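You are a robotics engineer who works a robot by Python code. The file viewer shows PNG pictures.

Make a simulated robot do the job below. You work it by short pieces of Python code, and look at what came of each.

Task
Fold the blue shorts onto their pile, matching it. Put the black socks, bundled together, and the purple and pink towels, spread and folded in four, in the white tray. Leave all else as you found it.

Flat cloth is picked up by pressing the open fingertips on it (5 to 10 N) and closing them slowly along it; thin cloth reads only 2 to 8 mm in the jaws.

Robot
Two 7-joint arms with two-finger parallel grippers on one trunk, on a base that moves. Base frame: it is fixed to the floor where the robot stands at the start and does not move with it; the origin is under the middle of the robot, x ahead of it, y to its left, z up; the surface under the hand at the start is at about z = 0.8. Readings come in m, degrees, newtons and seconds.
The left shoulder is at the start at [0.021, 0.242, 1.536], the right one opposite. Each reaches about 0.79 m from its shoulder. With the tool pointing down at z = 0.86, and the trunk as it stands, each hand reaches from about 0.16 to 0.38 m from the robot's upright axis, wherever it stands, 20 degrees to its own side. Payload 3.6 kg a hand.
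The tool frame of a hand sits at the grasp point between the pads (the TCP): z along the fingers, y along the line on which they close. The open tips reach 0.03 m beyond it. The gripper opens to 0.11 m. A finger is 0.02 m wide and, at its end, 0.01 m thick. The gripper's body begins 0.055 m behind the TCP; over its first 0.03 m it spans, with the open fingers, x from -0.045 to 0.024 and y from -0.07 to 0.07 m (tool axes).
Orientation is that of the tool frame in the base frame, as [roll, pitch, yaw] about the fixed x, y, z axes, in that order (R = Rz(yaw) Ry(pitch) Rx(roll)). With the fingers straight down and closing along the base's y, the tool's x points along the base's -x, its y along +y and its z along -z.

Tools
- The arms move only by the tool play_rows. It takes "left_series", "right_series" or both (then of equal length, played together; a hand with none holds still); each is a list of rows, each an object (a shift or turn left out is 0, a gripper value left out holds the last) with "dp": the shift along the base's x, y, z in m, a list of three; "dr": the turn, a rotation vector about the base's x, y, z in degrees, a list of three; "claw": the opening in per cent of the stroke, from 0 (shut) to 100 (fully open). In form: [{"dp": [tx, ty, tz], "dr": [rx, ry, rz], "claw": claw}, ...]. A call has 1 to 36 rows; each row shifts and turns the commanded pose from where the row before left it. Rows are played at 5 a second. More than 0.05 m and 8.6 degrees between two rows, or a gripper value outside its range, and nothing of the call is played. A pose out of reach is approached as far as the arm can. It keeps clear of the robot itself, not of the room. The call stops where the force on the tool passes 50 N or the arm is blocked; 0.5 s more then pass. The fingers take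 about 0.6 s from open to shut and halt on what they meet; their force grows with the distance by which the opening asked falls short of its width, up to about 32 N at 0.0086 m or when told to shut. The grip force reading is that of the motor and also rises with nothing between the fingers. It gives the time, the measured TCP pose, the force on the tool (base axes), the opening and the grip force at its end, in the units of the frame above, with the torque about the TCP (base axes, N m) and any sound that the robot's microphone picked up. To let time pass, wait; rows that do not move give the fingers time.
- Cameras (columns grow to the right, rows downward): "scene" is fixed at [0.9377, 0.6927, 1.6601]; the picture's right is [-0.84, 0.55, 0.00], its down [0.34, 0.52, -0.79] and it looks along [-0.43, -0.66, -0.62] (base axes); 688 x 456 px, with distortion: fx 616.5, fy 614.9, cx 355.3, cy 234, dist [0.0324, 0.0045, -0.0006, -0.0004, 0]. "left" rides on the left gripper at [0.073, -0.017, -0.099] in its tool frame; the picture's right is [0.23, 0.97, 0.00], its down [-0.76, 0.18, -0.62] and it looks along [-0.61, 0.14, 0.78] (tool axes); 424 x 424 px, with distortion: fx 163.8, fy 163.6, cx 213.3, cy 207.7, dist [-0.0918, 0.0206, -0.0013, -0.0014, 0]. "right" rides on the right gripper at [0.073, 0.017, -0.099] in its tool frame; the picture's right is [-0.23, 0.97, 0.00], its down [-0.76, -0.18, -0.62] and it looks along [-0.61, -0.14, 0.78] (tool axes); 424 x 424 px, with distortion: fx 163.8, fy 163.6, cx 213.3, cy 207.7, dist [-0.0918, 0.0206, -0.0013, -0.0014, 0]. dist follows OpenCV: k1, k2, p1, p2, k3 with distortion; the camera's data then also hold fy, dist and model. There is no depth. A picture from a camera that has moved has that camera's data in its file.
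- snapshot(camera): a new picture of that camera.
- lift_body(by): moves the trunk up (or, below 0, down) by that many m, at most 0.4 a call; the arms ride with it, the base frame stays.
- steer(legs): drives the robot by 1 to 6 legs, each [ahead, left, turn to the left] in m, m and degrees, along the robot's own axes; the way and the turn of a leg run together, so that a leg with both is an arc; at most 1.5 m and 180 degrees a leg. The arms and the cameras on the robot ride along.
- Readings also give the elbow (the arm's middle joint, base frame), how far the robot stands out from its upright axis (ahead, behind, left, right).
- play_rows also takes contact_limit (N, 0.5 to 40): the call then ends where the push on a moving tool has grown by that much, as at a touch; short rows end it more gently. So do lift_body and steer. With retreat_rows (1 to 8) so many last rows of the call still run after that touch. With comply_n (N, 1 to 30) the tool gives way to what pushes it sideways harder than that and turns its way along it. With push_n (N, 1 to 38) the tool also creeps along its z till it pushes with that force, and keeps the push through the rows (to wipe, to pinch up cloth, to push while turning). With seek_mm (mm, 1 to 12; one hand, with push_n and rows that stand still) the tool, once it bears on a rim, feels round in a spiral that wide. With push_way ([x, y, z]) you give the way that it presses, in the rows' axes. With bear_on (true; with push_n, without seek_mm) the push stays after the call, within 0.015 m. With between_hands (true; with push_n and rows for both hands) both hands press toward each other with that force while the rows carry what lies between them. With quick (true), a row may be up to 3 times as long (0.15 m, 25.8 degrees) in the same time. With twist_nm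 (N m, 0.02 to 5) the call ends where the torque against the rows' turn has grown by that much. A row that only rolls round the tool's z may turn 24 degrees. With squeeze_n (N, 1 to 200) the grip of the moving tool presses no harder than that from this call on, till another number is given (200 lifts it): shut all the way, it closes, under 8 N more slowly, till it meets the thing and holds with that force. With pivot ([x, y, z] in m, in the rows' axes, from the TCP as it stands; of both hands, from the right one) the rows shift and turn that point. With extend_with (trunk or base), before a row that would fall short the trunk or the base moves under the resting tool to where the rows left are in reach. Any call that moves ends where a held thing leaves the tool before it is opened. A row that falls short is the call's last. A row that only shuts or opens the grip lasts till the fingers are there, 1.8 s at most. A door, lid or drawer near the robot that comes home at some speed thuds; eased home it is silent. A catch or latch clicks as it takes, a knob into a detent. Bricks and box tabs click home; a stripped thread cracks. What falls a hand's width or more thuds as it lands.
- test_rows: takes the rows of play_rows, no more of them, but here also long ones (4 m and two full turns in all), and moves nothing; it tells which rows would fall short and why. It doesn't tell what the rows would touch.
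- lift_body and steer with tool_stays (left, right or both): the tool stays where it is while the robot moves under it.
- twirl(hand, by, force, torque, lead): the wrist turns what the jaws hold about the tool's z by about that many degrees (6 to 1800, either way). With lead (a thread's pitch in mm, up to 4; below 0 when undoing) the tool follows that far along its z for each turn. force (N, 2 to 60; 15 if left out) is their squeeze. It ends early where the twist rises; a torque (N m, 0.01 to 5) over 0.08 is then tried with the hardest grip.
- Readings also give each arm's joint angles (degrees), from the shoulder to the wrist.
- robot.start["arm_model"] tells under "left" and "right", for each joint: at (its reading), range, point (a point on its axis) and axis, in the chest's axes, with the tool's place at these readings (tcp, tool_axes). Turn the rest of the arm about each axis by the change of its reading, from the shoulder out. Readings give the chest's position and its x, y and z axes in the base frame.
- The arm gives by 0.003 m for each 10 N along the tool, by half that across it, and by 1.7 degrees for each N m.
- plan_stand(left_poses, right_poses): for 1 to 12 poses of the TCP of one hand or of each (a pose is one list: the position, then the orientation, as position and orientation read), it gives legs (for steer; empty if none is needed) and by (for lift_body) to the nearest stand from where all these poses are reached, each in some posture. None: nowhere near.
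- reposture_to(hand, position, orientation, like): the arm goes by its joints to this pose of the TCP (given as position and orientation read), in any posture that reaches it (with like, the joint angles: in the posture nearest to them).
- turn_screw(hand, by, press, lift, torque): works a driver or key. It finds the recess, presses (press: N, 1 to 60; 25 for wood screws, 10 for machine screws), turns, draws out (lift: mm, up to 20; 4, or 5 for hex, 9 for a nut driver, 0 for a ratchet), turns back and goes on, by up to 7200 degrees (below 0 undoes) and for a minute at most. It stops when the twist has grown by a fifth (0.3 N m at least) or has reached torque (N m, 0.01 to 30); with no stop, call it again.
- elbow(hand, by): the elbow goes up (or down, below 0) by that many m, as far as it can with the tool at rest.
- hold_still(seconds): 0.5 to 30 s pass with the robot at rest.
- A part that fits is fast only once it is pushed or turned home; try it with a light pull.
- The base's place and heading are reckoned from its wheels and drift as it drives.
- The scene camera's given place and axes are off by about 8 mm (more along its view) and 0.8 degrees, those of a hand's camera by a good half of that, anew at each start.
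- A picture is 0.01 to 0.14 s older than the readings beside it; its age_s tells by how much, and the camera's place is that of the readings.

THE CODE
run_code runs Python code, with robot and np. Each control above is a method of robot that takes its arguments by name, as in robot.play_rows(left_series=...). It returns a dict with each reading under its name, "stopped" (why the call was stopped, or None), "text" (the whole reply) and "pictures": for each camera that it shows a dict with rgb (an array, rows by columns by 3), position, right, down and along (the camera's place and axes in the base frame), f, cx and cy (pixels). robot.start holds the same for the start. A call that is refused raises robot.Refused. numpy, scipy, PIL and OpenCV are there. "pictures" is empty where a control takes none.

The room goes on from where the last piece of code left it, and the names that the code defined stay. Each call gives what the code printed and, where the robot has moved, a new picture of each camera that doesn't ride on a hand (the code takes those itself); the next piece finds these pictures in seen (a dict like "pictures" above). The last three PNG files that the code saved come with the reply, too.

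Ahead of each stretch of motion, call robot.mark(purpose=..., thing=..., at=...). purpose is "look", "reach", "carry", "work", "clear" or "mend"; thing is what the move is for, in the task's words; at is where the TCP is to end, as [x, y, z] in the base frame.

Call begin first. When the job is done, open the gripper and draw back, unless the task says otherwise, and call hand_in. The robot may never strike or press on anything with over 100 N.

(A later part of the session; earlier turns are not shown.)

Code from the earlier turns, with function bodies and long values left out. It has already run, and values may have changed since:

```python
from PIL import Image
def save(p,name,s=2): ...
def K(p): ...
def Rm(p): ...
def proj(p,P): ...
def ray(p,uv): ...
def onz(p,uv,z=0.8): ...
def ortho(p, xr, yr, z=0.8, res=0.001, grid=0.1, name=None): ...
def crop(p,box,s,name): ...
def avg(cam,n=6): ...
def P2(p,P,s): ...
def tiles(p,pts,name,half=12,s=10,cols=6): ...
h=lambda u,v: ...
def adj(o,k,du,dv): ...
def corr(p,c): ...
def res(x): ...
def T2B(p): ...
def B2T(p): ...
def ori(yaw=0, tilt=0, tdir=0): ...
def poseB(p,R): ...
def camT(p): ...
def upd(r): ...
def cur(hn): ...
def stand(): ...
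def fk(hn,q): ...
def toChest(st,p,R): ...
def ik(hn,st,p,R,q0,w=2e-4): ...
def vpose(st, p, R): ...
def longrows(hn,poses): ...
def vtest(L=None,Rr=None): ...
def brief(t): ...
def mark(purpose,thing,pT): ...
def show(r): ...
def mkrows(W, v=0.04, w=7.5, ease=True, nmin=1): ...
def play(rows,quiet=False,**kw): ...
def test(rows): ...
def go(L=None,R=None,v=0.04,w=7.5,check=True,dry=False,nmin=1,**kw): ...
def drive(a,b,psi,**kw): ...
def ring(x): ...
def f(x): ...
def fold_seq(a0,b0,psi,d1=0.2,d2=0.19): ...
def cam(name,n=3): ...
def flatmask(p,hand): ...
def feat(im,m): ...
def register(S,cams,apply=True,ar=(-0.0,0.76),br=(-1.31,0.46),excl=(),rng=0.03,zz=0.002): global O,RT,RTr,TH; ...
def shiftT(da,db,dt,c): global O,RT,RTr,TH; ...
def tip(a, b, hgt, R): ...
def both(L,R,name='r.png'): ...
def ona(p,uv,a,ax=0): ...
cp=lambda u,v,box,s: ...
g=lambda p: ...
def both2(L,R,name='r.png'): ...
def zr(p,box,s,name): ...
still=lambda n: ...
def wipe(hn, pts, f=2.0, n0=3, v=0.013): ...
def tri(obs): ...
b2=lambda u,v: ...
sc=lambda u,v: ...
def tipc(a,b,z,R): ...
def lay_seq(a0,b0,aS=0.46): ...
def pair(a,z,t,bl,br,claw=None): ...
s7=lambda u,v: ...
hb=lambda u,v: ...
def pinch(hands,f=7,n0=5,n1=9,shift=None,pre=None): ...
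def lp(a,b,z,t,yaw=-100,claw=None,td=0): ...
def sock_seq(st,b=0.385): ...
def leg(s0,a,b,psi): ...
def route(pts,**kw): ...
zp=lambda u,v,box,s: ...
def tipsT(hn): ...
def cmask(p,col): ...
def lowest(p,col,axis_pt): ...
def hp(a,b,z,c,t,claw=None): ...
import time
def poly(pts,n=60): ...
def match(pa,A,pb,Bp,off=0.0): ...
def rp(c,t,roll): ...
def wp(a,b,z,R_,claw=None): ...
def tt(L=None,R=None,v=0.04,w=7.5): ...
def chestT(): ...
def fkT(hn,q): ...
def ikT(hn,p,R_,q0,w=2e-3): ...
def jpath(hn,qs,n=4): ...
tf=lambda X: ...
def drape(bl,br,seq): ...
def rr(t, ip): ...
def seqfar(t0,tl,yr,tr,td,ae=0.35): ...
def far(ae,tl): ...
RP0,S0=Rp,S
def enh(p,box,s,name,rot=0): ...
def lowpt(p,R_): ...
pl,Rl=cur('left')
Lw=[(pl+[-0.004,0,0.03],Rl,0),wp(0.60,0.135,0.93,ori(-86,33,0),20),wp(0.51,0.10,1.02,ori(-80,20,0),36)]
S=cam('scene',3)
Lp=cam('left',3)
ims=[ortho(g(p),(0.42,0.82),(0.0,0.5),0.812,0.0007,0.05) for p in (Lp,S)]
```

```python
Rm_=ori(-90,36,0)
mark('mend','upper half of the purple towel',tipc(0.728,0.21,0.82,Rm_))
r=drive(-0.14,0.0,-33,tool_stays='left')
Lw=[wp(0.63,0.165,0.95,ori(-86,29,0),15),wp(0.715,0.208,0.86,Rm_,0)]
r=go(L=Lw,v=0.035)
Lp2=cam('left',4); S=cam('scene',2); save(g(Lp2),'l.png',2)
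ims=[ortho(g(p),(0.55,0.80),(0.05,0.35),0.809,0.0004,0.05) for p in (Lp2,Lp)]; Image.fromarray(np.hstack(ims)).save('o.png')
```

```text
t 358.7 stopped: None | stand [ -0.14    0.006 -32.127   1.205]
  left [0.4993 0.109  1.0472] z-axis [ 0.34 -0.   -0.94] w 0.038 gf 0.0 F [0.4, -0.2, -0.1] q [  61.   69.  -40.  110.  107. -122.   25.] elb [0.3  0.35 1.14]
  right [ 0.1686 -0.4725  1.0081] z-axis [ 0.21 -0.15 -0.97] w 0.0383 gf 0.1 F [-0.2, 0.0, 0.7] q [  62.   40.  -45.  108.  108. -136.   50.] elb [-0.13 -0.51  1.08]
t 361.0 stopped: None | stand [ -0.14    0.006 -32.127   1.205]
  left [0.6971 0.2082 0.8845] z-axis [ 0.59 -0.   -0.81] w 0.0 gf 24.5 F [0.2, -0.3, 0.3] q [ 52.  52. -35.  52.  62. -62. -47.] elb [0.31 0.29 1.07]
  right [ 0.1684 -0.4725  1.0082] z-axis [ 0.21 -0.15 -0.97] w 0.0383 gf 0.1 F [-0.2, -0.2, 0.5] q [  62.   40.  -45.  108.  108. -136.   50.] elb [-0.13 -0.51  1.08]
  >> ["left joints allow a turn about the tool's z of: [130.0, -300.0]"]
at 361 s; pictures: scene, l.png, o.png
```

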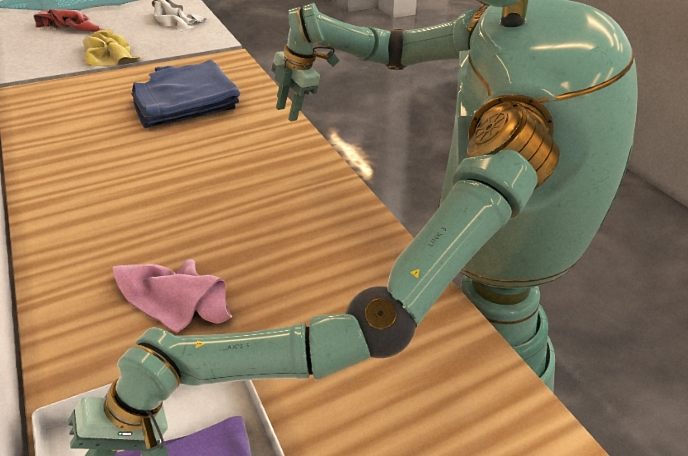

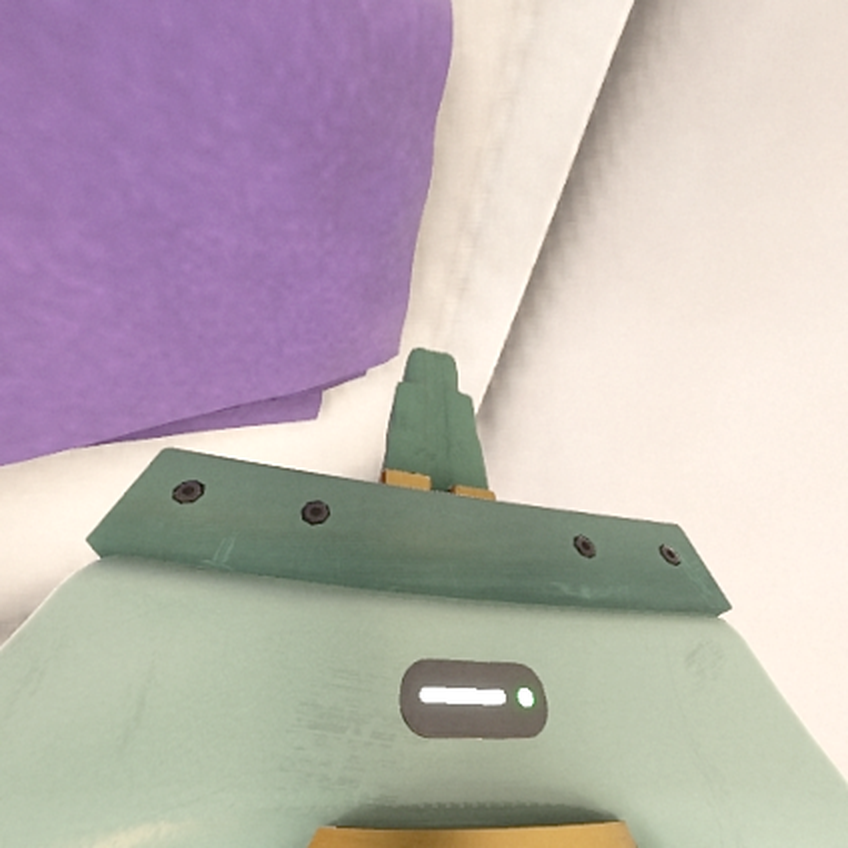

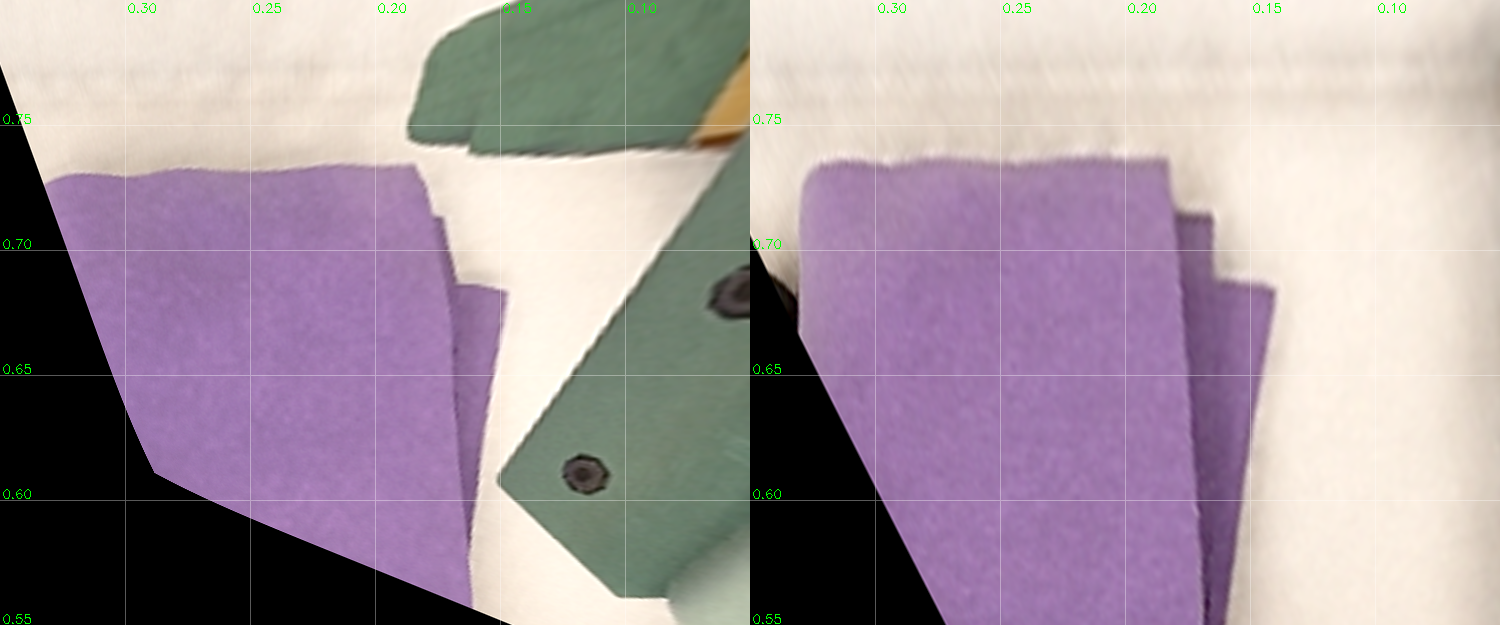

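```python
print(brief(tt(L=[wp(0.728,0.207,0.82,Rm_),wp(0.728,0.207,0.807,Rm_),wp(0.714,0.173,0.807,Rm_)])))
r=go(L=[wp(0.728,0.207,0.823,Rm_)],v=0.018,quiet=True)
r=wipe('left',[(0.723,0.188,Rm_),(0.713,0.173,Rm_)],f=3.0,n0=5,v=0.007)
Lp3=cam('left',3); S=cam('scene',2); save(g(Lp3),'l.png',2)
ims=[ortho(g(p),(0.45,0.80),(0.05,0.35),0.809,0.0005,0.05) for p in (Lp3,S)]; Image.fromarray(np.hstack(ims)).save('o.png')
```

```text
every row is in reach
t 364.9 stopped: None | stand [ -0.14    0.006 -32.127   1.205]
  left [0.6954 0.1726 0.839 ] z-axis [ 0.59  0.01 -0.81] w 0.0 gf 25.1 F [0.9, 0.3, 2.3] q [ 53.  45. -37.  45.  55. -56. -46.] elb [0.31 0.25 1.06]
  right [ 0.1684 -0.4725  1.0081] z-axis [ 0.21 -0.15 -0.97] w 0.0383 gf 0.1 F [-0.1, -0.1, 0.4] q [  62.   40.  -45.  108.  108. -136.   50.] elb [-0.13 -0.51  1.07]
  >> ["left joints allow a turn about the tool's z of: [130.0, -300.0]"]
at 365 s; pictures: scene, l.png, o.png
```

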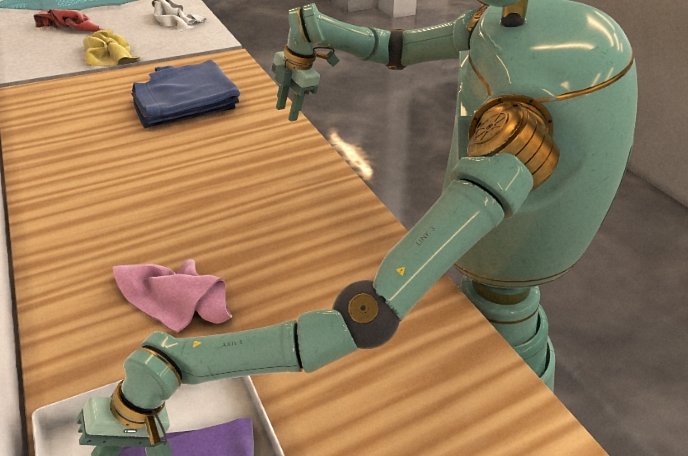

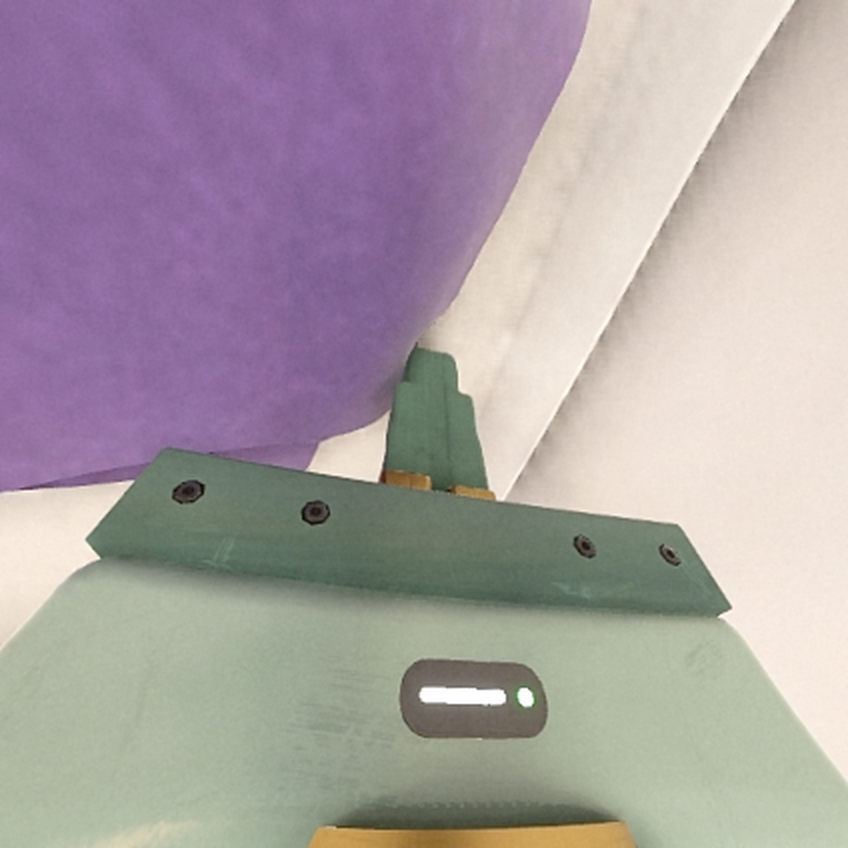

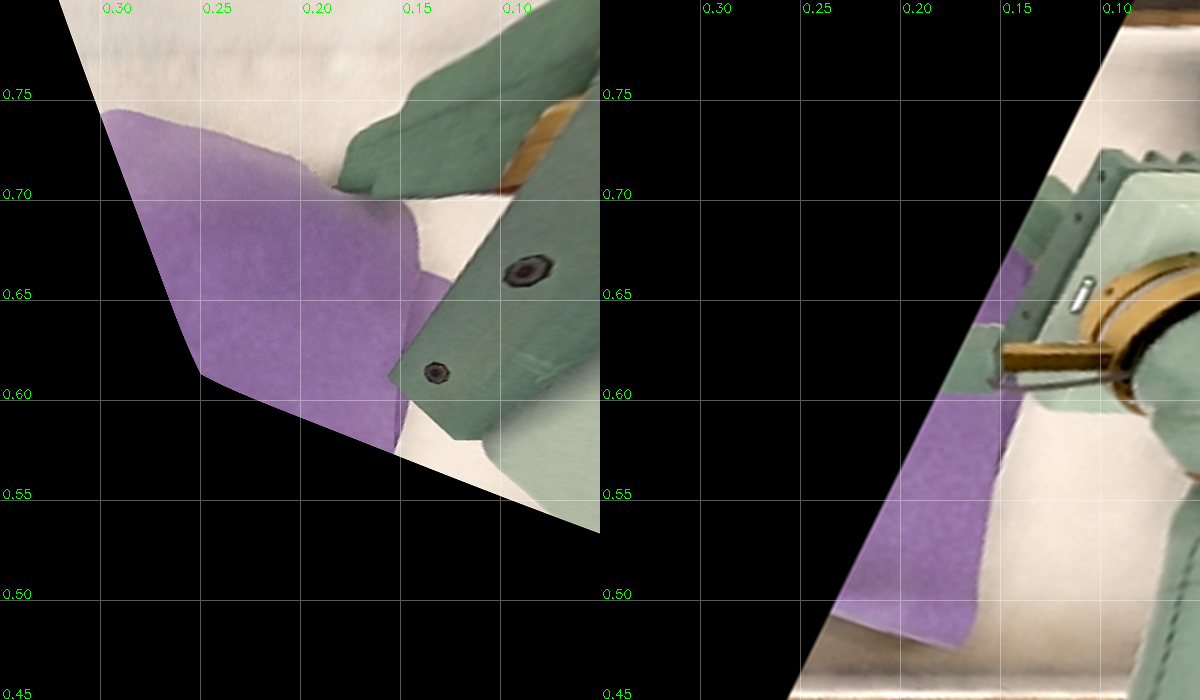

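```python
r=wipe('left',[(0.722,0.21,Rm_)],f=3.0,n0=0,v=0.009)
pl,Rl=cur('left')
Lw=[(pl+[-0.002,0,0.03],Rl,0),wp(0.63,0.18,0.94,ori(-88,29,0),20),wp(0.55,0.15,1.0,ori(-85,20,0),36)]
mark('clear','purple towel',Lw[-1][0])
r=go(L=Lw,v=0.035)
S=cam('scene',3); Lp=cam('left',4); save(g(Lp),'l.png',2)
ims=[ortho(g(p),(0.42,0.82),(0.0,0.5),0.812,0.0007,0.05) for p in (Lp,S)]; Image.fromarray(np.hstack(ims)).save('o.png')
```

```text
t 366.6 stopped: None | stand [ -0.14    0.006 -32.127   1.205]
  left [0.704  0.2097 0.8387] z-axis [ 0.59 -0.01 -0.8 ] w 0.0 gf 24.7 F [0.1, -1.0, 2.3] q [ 54.  46. -36.  39.  59. -51. -57.] elb [0.31 0.26 1.06]
  right [ 0.1682 -0.4726  1.0081] z-axis [ 0.21 -0.15 -0.97] w 0.0383 gf 0.1 F [-0.1, -0.2, 0.5] q [  62.   40.  -45.  108.  108. -136.   50.] elb [-0.13 -0.51  1.07]
  >> ["left joints allow a turn about the tool's z of: [120.0, -290.0]"]
t 368.8 stopped: None | stand [ -0.14    0.006 -32.127   1.205]
  left [0.5403 0.1503 1.0277] z-axis [ 0.34  0.   -0.94] w 0.04 gf 0.0 F [0.3, -0.1, 0.1] q [  54.   70.  -34.  100.  100. -115.    5.] elb [0.29 0.36 1.14]
  right [ 0.1685 -0.4723  1.0082] z-axis [ 0.21 -0.15 -0.97] w 0.0383 gf 0.1 F [-0.1, -0.2, 0.4] q [  62.   40.  -45.  108.  108. -136.   50.] elb [-0.13 -0.51  1.07]
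  >> ["left joints allow a turn about the tool's z of: [180.0, -170.0]"]
at 369 s; pictures: scene, l.png, o.png
```

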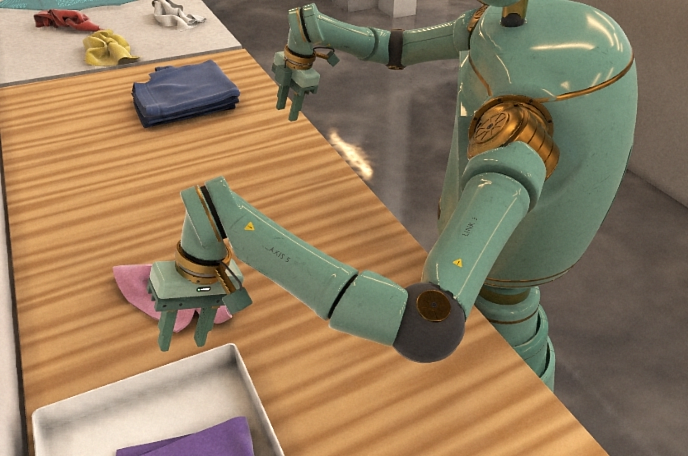

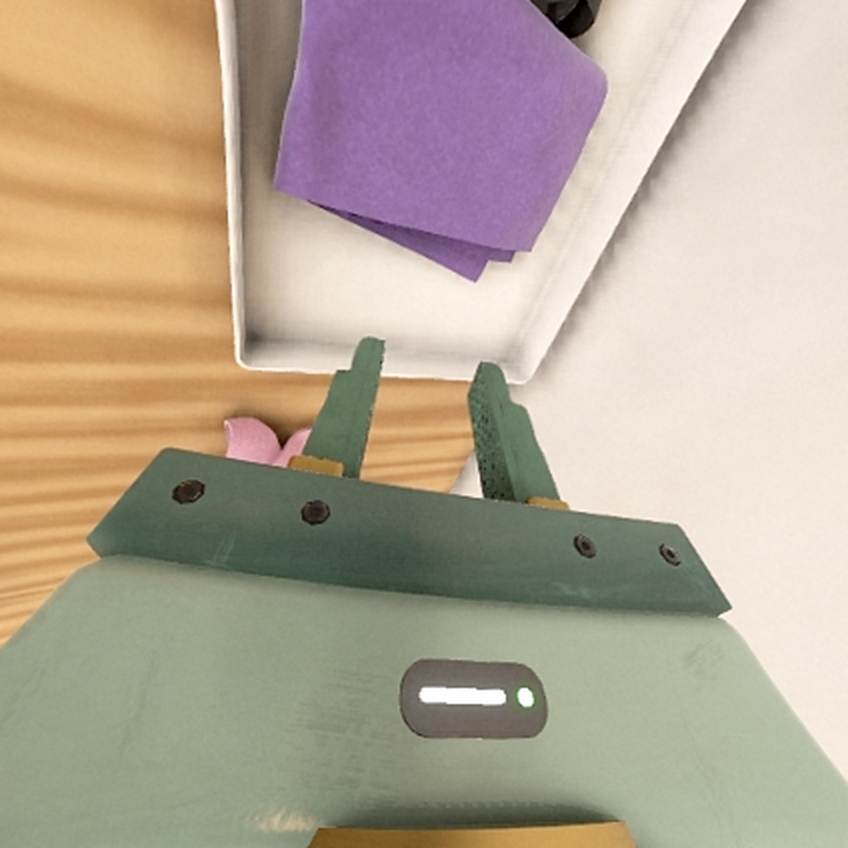

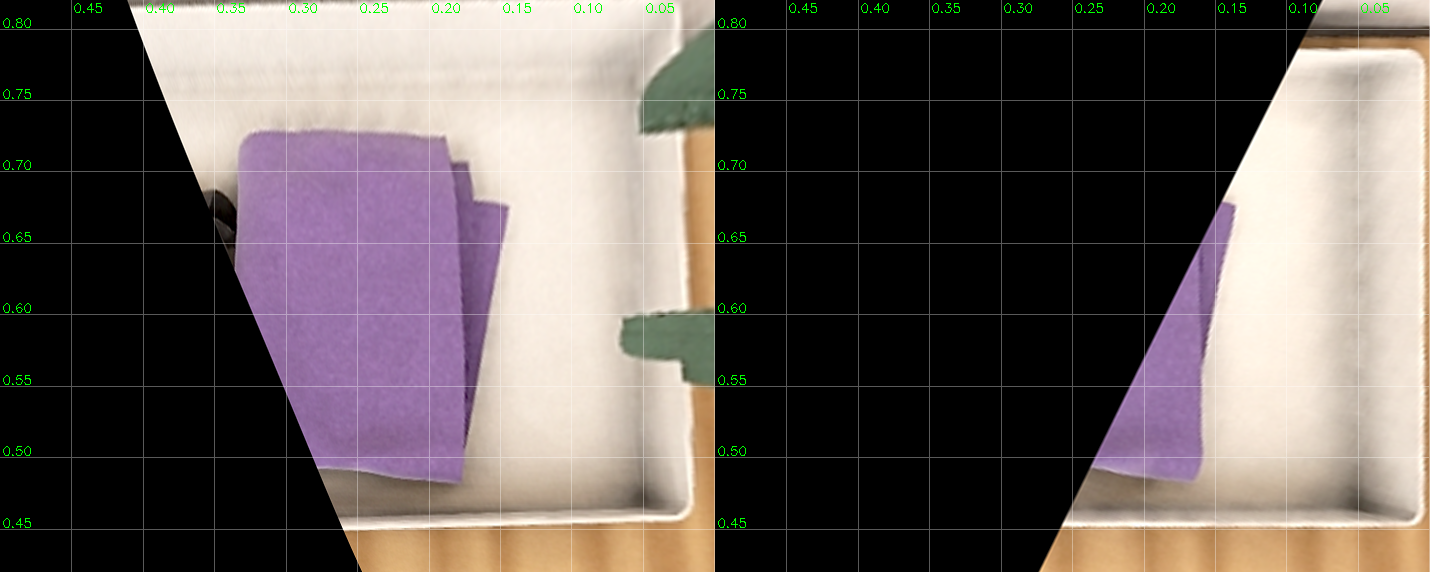

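```python
def vt(st,Lw=None,Rw=None): return brief(vtest([(st,)+w_[:2] for w_ in Lw] if Lw else None,[(st,)+w_[:2] for w_ in Rw] if Rw else None))
print('now',[ (a,brief(tt(L=[wp(a,0.156,0.80,ori(-100,0,0))]))) for a in (0.62,0.644)])
for st in ((-0.14,0.01,-40,1.205),(-0.14,0.02,-46,1.205)):
    print(st,vt(st,[wp(0.6,0.156,0.9,ori(-100,5,0)),wp(0.65,0.156,0.80,ori(-100,0,0))]))
# two hands 0.15 apart over the tray
for st in ((-0.135,0.187,0,1.205),):
  for af,t in ((0.69,55),(0.68,55),(0.68,60),(0.67,50)):
    Lw,Rw=drape(0.262,0.112,[(0.45,1.0,30),(af,1.0,t),(af,0.945,t),(0.57,0.885,42),(0.512,0.836,28)])
    print(af,t,vt(st,Lw,Rw))
# sideways first fold
for st in ((-0.255,0.06,0,1.205),(-0.24,0.06,-10,1.205)):
  for yl,yr in ((180,0),(-180,0),(0,0)):
   for sg in (-1,1):
    seq=[(0.08,0.80,0),(0.08,1.06,0),(0.08+sg*0.12,1.03,10),(0.08-sg*0.13,0.82,25)]
    Lw=[wp(0.35,b,z,ori(yl,t,90*sg)) for b,z,t in seq]; Rw=[wp(0.13,b,z,ori(yr,t,90*sg)) for b,z,t in seq]
    if yl!=180: print(st,yl,yr,sg,vt(st,Lw,Rw))
```

```text
now [(0.62, 'every row is in reach'), (0.644, 'l row 6, 7 the arm is stretched 0.005/1.0')]
(-0.14, 0.01, -40, 1.205) l row 2 the arm is stretched 0.009/0.0
(-0.14, 0.02, -46, 1.205) every row is in reach
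0.69 55 l row 3 the arm is stretched 0.046/0.0 | r row 2, 3 the arm is stretched 0.003/0.0
0.68 55 r row 3 the arm is stretched 0.007/0.0
0.68 60 every row is in reach
0.67 50 every row is in reach
(-0.255, 0.06, 0, 1.205) -180 0 -1 l row 1, 3 the arm is stretched 0.006/1.0 | r row 4 (1 is at the shoulder) 0.061/3.0
(-0.255, 0.06, 0, 1.205) -180 0 1 l row 1, 4 the arm is stretched 0.006/1.0
(-0.255, 0.06, 0, 1.205) 0 0 -1 l row 1, 3 the arm is stretched 0.005/1.0 | r row 4 (1 is at the shoulder) 0.061/3.0
(-0.255, 0.06, 0, 1.205) 0 0 1 l row 1, 4 the arm is stretched 0.005/1.0
(-0.24, 0.06, -10, 1.205) -180 0 -1 r row 4 (1 is at the shoulder) 0.12/5.0
(-0.24, 0.06, -10, 1.205) -180 0 1 l row 4 the arm is stretched 0.091/4.0
(-0.24, 0.06, -10, 1.205) 0 0 -1 r row 4 (1 is at the shoulder) 0.12/5.0
(-0.24, 0.06, -10, 1.205) 0 0 1 l row 4 the arm is stretched 0.09/4.0
at 369 s; pictures: scene
```

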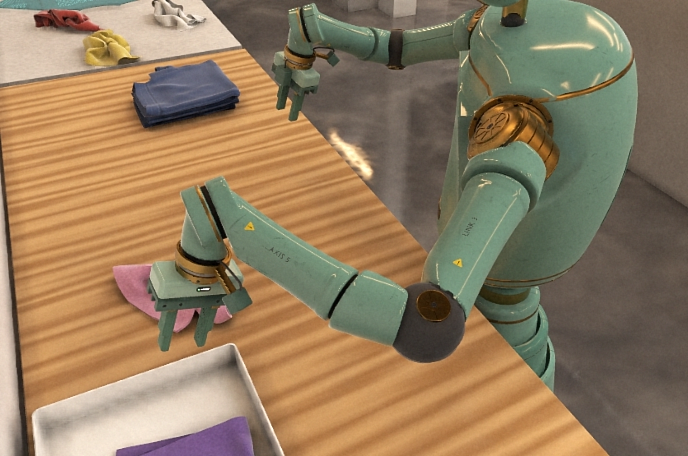

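```python
for t in (0,2):
    for a in (0.628,0.633,0.638):
        R_=ori(-100,t,-10); print(t,a,brief(tt(L=[wp(a-0.01,0.157,0.86,R_),wp(a,0.157,0.80,R_)])))
```

```text
0 0.628 l row 7 the arm is stretched 0.015/0.0
0 0.633 l row 6, 7 the arm is stretched 0.01/0.0
0 0.638 l row 6, 7 the arm is stretched 0.02/0.0
2 0.628 every row is in reach
2 0.633 l row 7 the arm is stretched 0.008/0.0
2 0.638 l row 6, 7 the arm is stretched 0.004/0.0
at 369 s; pictures: scene
```

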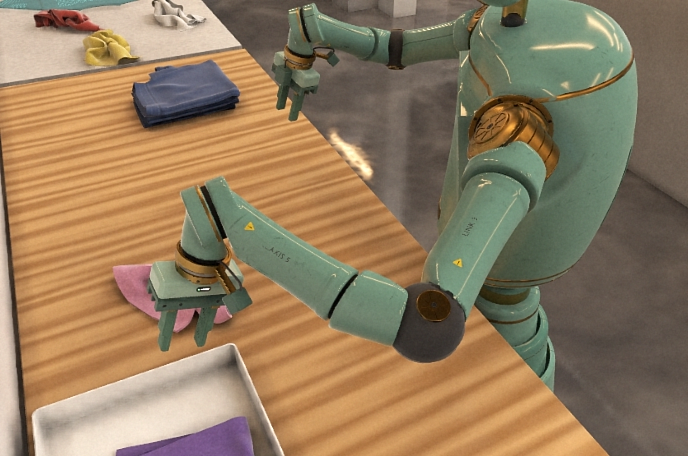

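```python
Rq=ori(-100,0,0)
mark('mend','purple towel: take it out by one corner to refold it',tipc(0.645,0.156,0.815,Rq))
r=drive(-0.139,0.015,-49,tool_stays='left')
r=go(L=[wp(0.60,0.155,0.93,ori(-93,10,0),33),wp(0.64,0.157,0.865,Rq,32)],v=0.035)
Lp2=cam('left',4); S=cam('scene',2); save(g(Lp2),'l.png',2)
ims=[ortho(g(p),(0.55,0.80),(0.05,0.30),0.806,0.0004,0.05) for p in (Lp2,Lp)]; Image.fromarray(np.hstack(ims)).save('o.png')
```

```text
t 371.8 stopped: None | stand [ -0.14    0.01  -48.427   1.205]
  left [0.538  0.1591 1.0269] z-axis [ 0.34  0.01 -0.94] w 0.04 gf 0.0 F [0.3, -0.2, -0.1] q [ 41. 114. -51. 111. 104. -69.  -7.] elb [0.28 0.35 1.3 ]
  right [ 0.0248 -0.5306  1.0083] z-axis [ 0.16 -0.2  -0.97] w 0.0383 gf 0.1 F [0.0, -0.1, 0.5] q [  62.   40.  -45.  108.  108. -136.   50.] elb [-0.27 -0.48  1.07]
t 373.5 stopped: None | stand [ -0.14    0.01  -48.427   1.205]
  left [0.6401 0.1567 0.8948] z-axis [-0. -0. -1.] w 0.0371 gf 0.0 F [0.0, -0.3, 0.1] q [  49.   71.  -40.   51.  108. -100.  -46.] elb [0.37 0.24 1.13]
  right [ 0.0246 -0.5309  1.0084] z-axis [ 0.16 -0.2  -0.97] w 0.0383 gf 0.1 F [-0.2, -0.2, 0.4] q [  62.   40.  -45.  108.  108. -136.   50.] elb [-0.27 -0.48  1.08]
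  >> ["left joints allow a turn about the tool's z of: [120.0, -220.0]"]
at 373 s; pictures: scene, l.png, o.png
```

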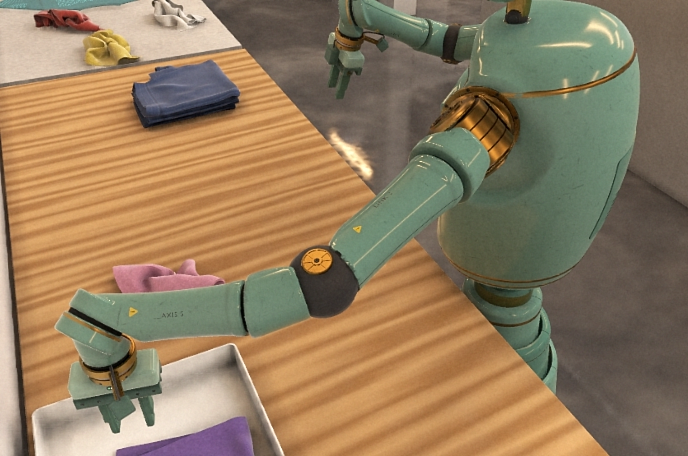

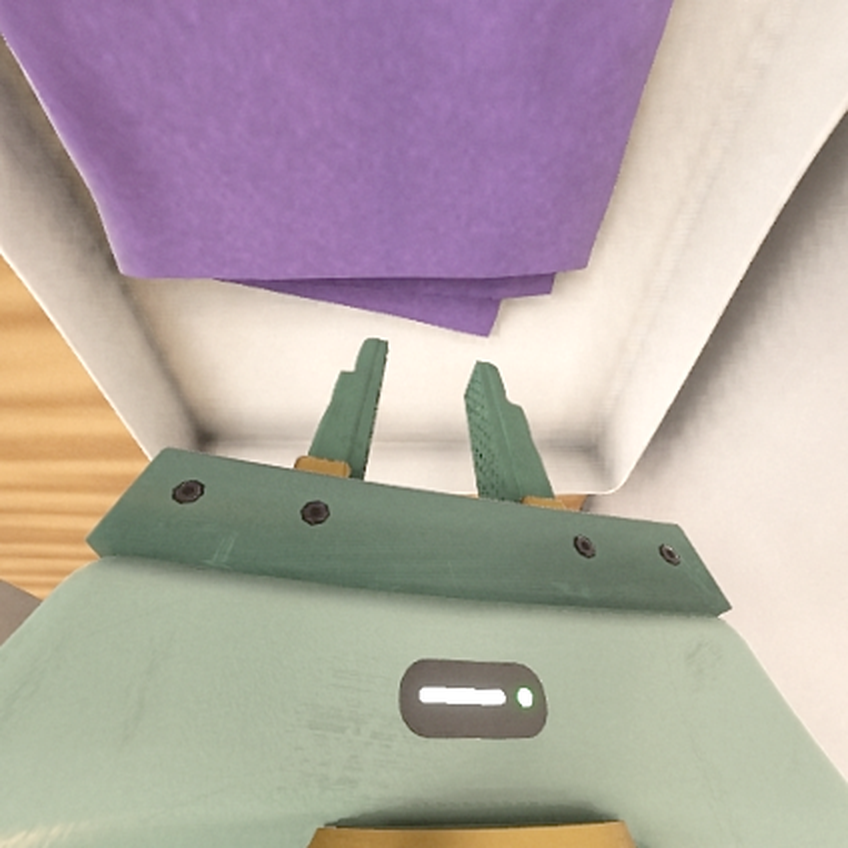

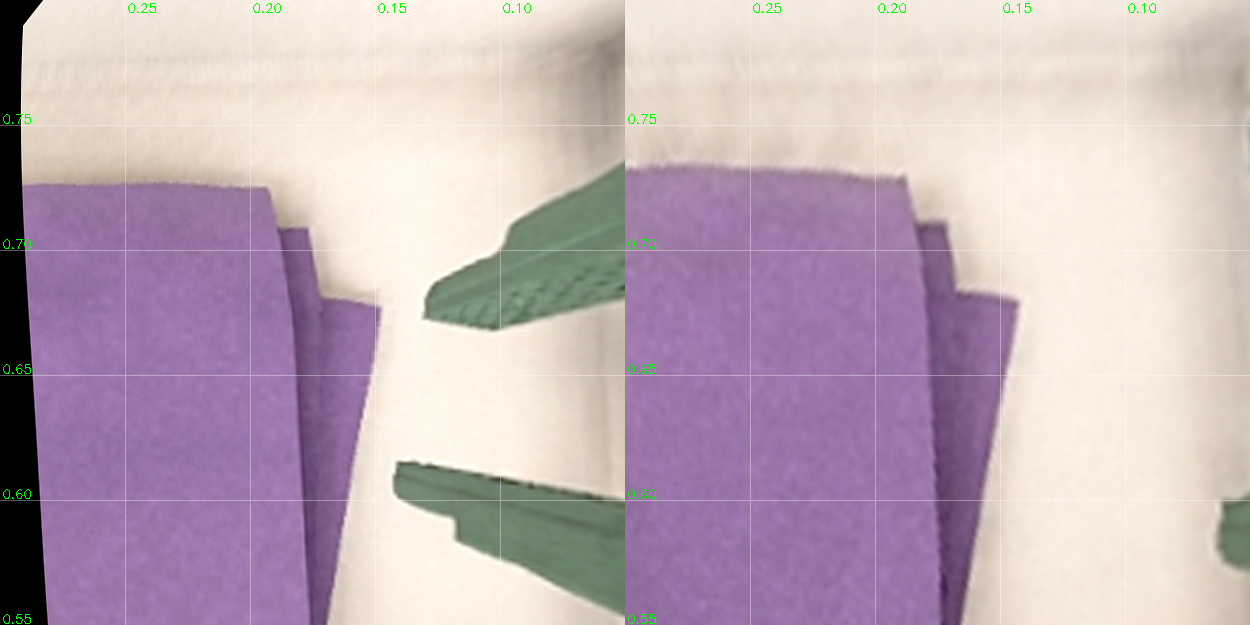

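```python
Rq=ori(-95,0,0)
r=go(L=[wp(0.646,0.1565,0.817,Rq,32)],v=0.022,quiet=True)
r=pinch(['left'],7)
r=go(L=[wp(0.644,0.152,0.835,Rq,0)],v=0.015)
Lp2=cam('left',2); S=cam('scene',1); save(g(Lp2),'l.png',2)
```

```text
t 383.1 stopped: None | stand [ -0.14    0.01  -48.427   1.205]
  left [0.6456 0.1568 0.8387] z-axis [ 0.01  0.   -1.  ] w 0.0058 gf 4.1 F [0.4, -0.7, 7.3] q [ 49.  63. -40.  38. 101. -92. -51.] elb [0.37 0.21 1.1 ]
  right [ 0.0242 -0.5309  1.0082] z-axis [ 0.16 -0.2  -0.97] w 0.0383 gf 0.0 F [-0.3, -0.4, 0.4] q [  62.   40.  -45.  108.  108. -136.   50.] elb [-0.27 -0.48  1.07]
  >> ["left joints allow a turn about the tool's z of: [120.0, -220.0]"]
t 384.1 stopped: None | stand [ -0.14    0.01  -48.427   1.205]
  left [0.6436 0.1514 0.8626] z-axis [-0. -0. -1.] w 0.0055 gf 3.8 F [-0.1, -0.1, -0.4] q [ 49.  66. -40.  45. 104. -96. -46.] elb [0.37 0.22 1.11]
  right [ 0.025  -0.5309  1.0085] z-axis [ 0.16 -0.2  -0.97] w 0.0383 gf 0.1 F [-0.2, -0.3, 0.4] q [  62.   40.  -45.  108.  108. -136.   50.] elb [-0.27 -0.48  1.08]
  >> ["left joints allow a turn about the tool's z of: [120.0, -220.0]"]
at 384 s; pictures: scene, l.png
```

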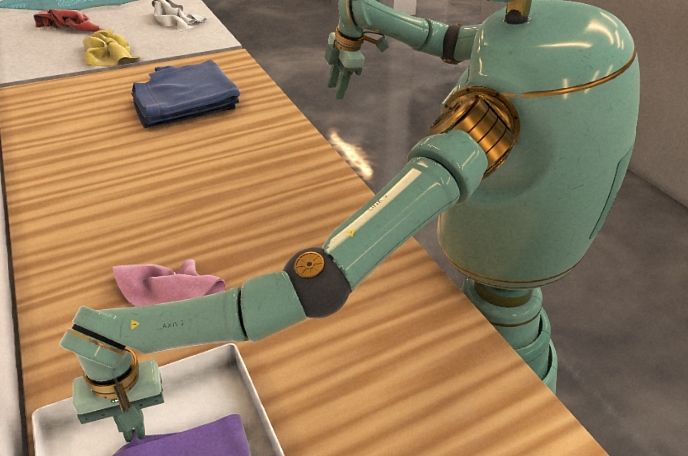

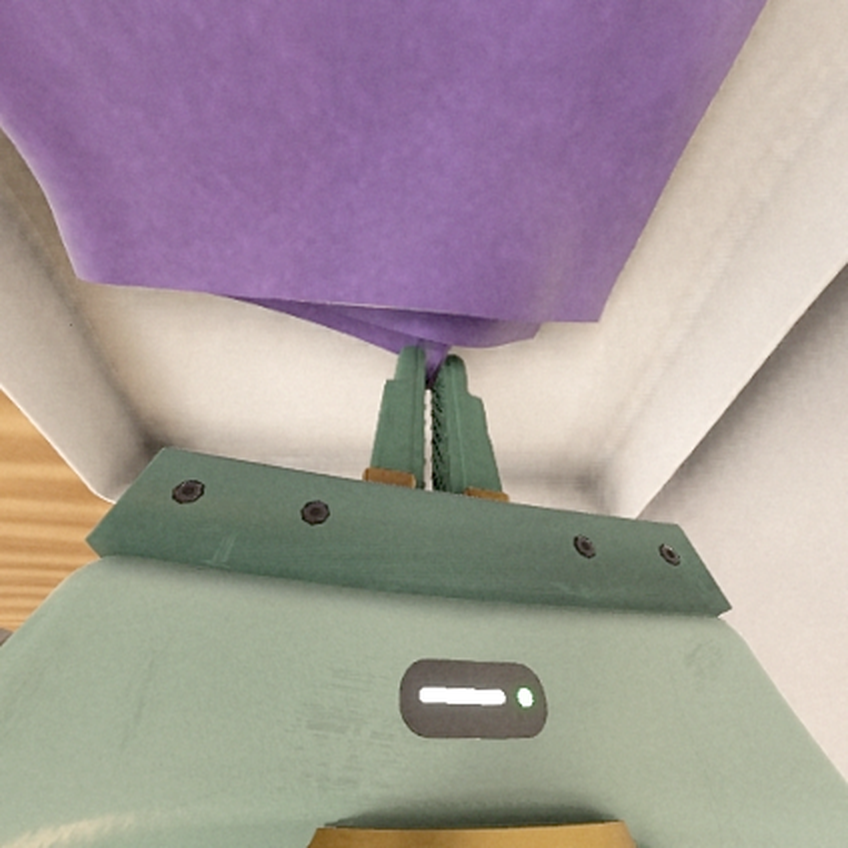

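```python
Lw=[hp(0.635,0.085,0.875,-93,4),hp(0.615,0.035,0.96,-88,14),hp(0.575,0.03,1.09,-75,28),hp(0.50,0.045,1.23,-58,42),hp(0.42,0.05,1.33,-45,50)]
print(brief(tt(L=Lw,v=0.03)))
rows=mkrows({'left':Lw},0.03,6)
for row in rows['left_series']: row['claw']=0
assert 'every row' in test(rows)
mark('mend','purple towel: lift it by one corner',Lw[-1][0])
r=play(rows)
S=cam('scene',1); Lp=cam('left',1); save(g(S),'s.png',2); save(g(Lp),'l.png',2)
```

```text
every row is in reach
t 388.9 stopped: None | stand [ -0.14    0.01  -48.427   1.205]
  left [0.404  0.0659 1.3494] z-axis [ 0.54 -0.54 -0.64] w 0.0055 gf 2.7 F [0.3, -0.3, -0.6] q [ 62. 132. -15. 121. 143. -76.  40.] elb [0.17 0.39 1.34]
  right [ 0.0251 -0.5307  1.0084] z-axis [ 0.16 -0.2  -0.97] w 0.0383 gf 0.1 F [-0.3, -0.4, 0.6] q [  62.   40.  -45.  108.  108. -136.   50.] elb [-0.27 -0.48  1.07]
  >> ["left joints allow a turn about the tool's z of: [250.0, -150.0]"]
at 389 s; pictures: scene, s.png, l.png
```

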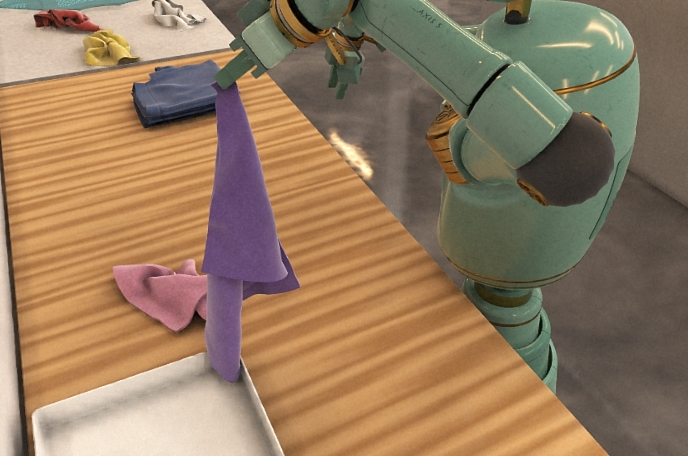

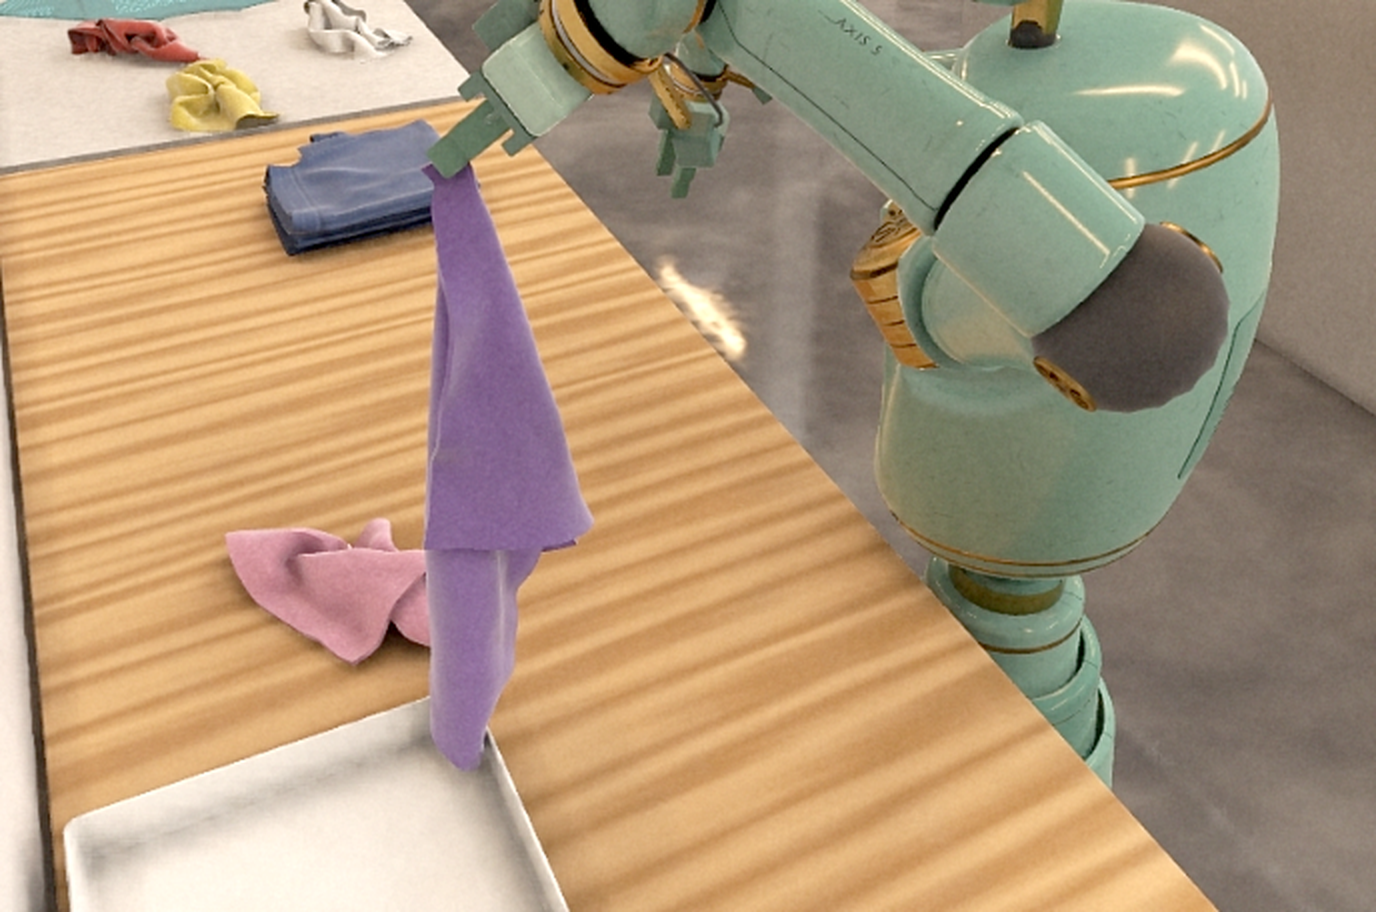

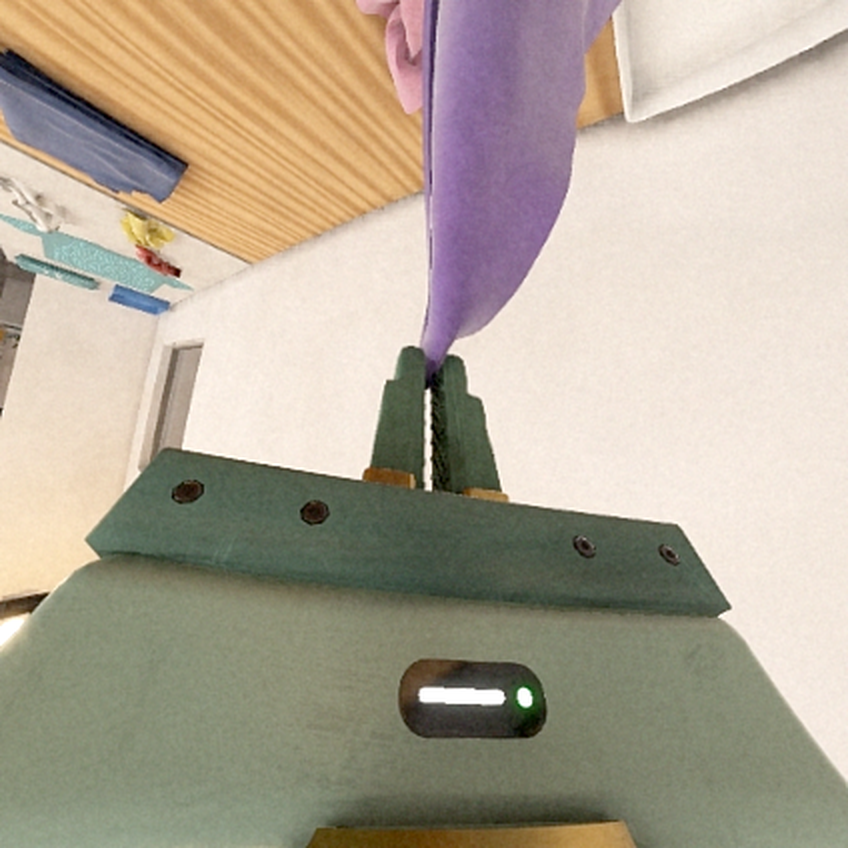

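```python
mark('mend','purple towel: take it over the free table',tipc(0.29,0.13,1.32,ori(-40,50,-40)))
r=drive(-0.24,0.0,0,tool_stays='left')
Lw=[hp(0.37,0.085,1.36,-43,50),hp(0.28,0.14,1.33,-38,50)]
Rw=[wp(0.26,-0.23,0.99,ori(55,40,45),42),hp(0.22,-0.17,0.99,60,65,45)]
r=go(L=Lw,R=Rw,v=0.016,w=6)
time.sleep(2.0)
S=cam('scene',1); Lp=cam('left',1); Rp=cam('right',1); save(g(S),'s.png',2); both(Lp,Rp)
```

```text
t 394.7 stopped: None | stand [ -0.21    0.013 -15.427   1.205]
  left [0.4076 0.0474 1.349 ] z-axis [ 0.53 -0.56 -0.64] w 0.0055 gf 3.7 F [0.5, -0.2, -0.6] q [-19. 145.  43.  87. 150. -51.  14.] elb [0.1  0.35 1.43]
  right [ 0.2225 -0.3538  1.0078] z-axis [ 0.24 -0.08 -0.97] w 0.0383 gf 0.1 F [0.0, -0.4, 0.4] q [  62.   40.  -45.  108.  108. -136.   50.] elb [-0.05 -0.48  1.07]
  >> ['cut short: leg 1']
t 398.5 stopped: None | stand [ -0.21    0.013 -15.427   1.205]
  left [0.2622 0.1548 1.3496] z-axis [ 0.6  -0.47 -0.64] w 0.0055 gf 3.5 F [0.4, -0.4, -0.4] q [ 11. 120.  39. 120. 137. -70.  46.] elb [0.   0.48 1.38]
  right [ 0.2063 -0.1935  1.0034] z-axis [ 0.46  0.78 -0.42] w 0.0502 gf 0.1 F [-1.8, -1.2, 0.4] q [ 25.  19. -11. 116. 103. -95. -11.] elb [-0.12 -0.36  0.93]
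  >> ["left joints allow a turn about the tool's z of: [230.0, -160.0]", "right joints allow a turn about the tool's z of: [190.0, -170.0]"]
at 401 s; pictures: scene, s.png, r.png
```

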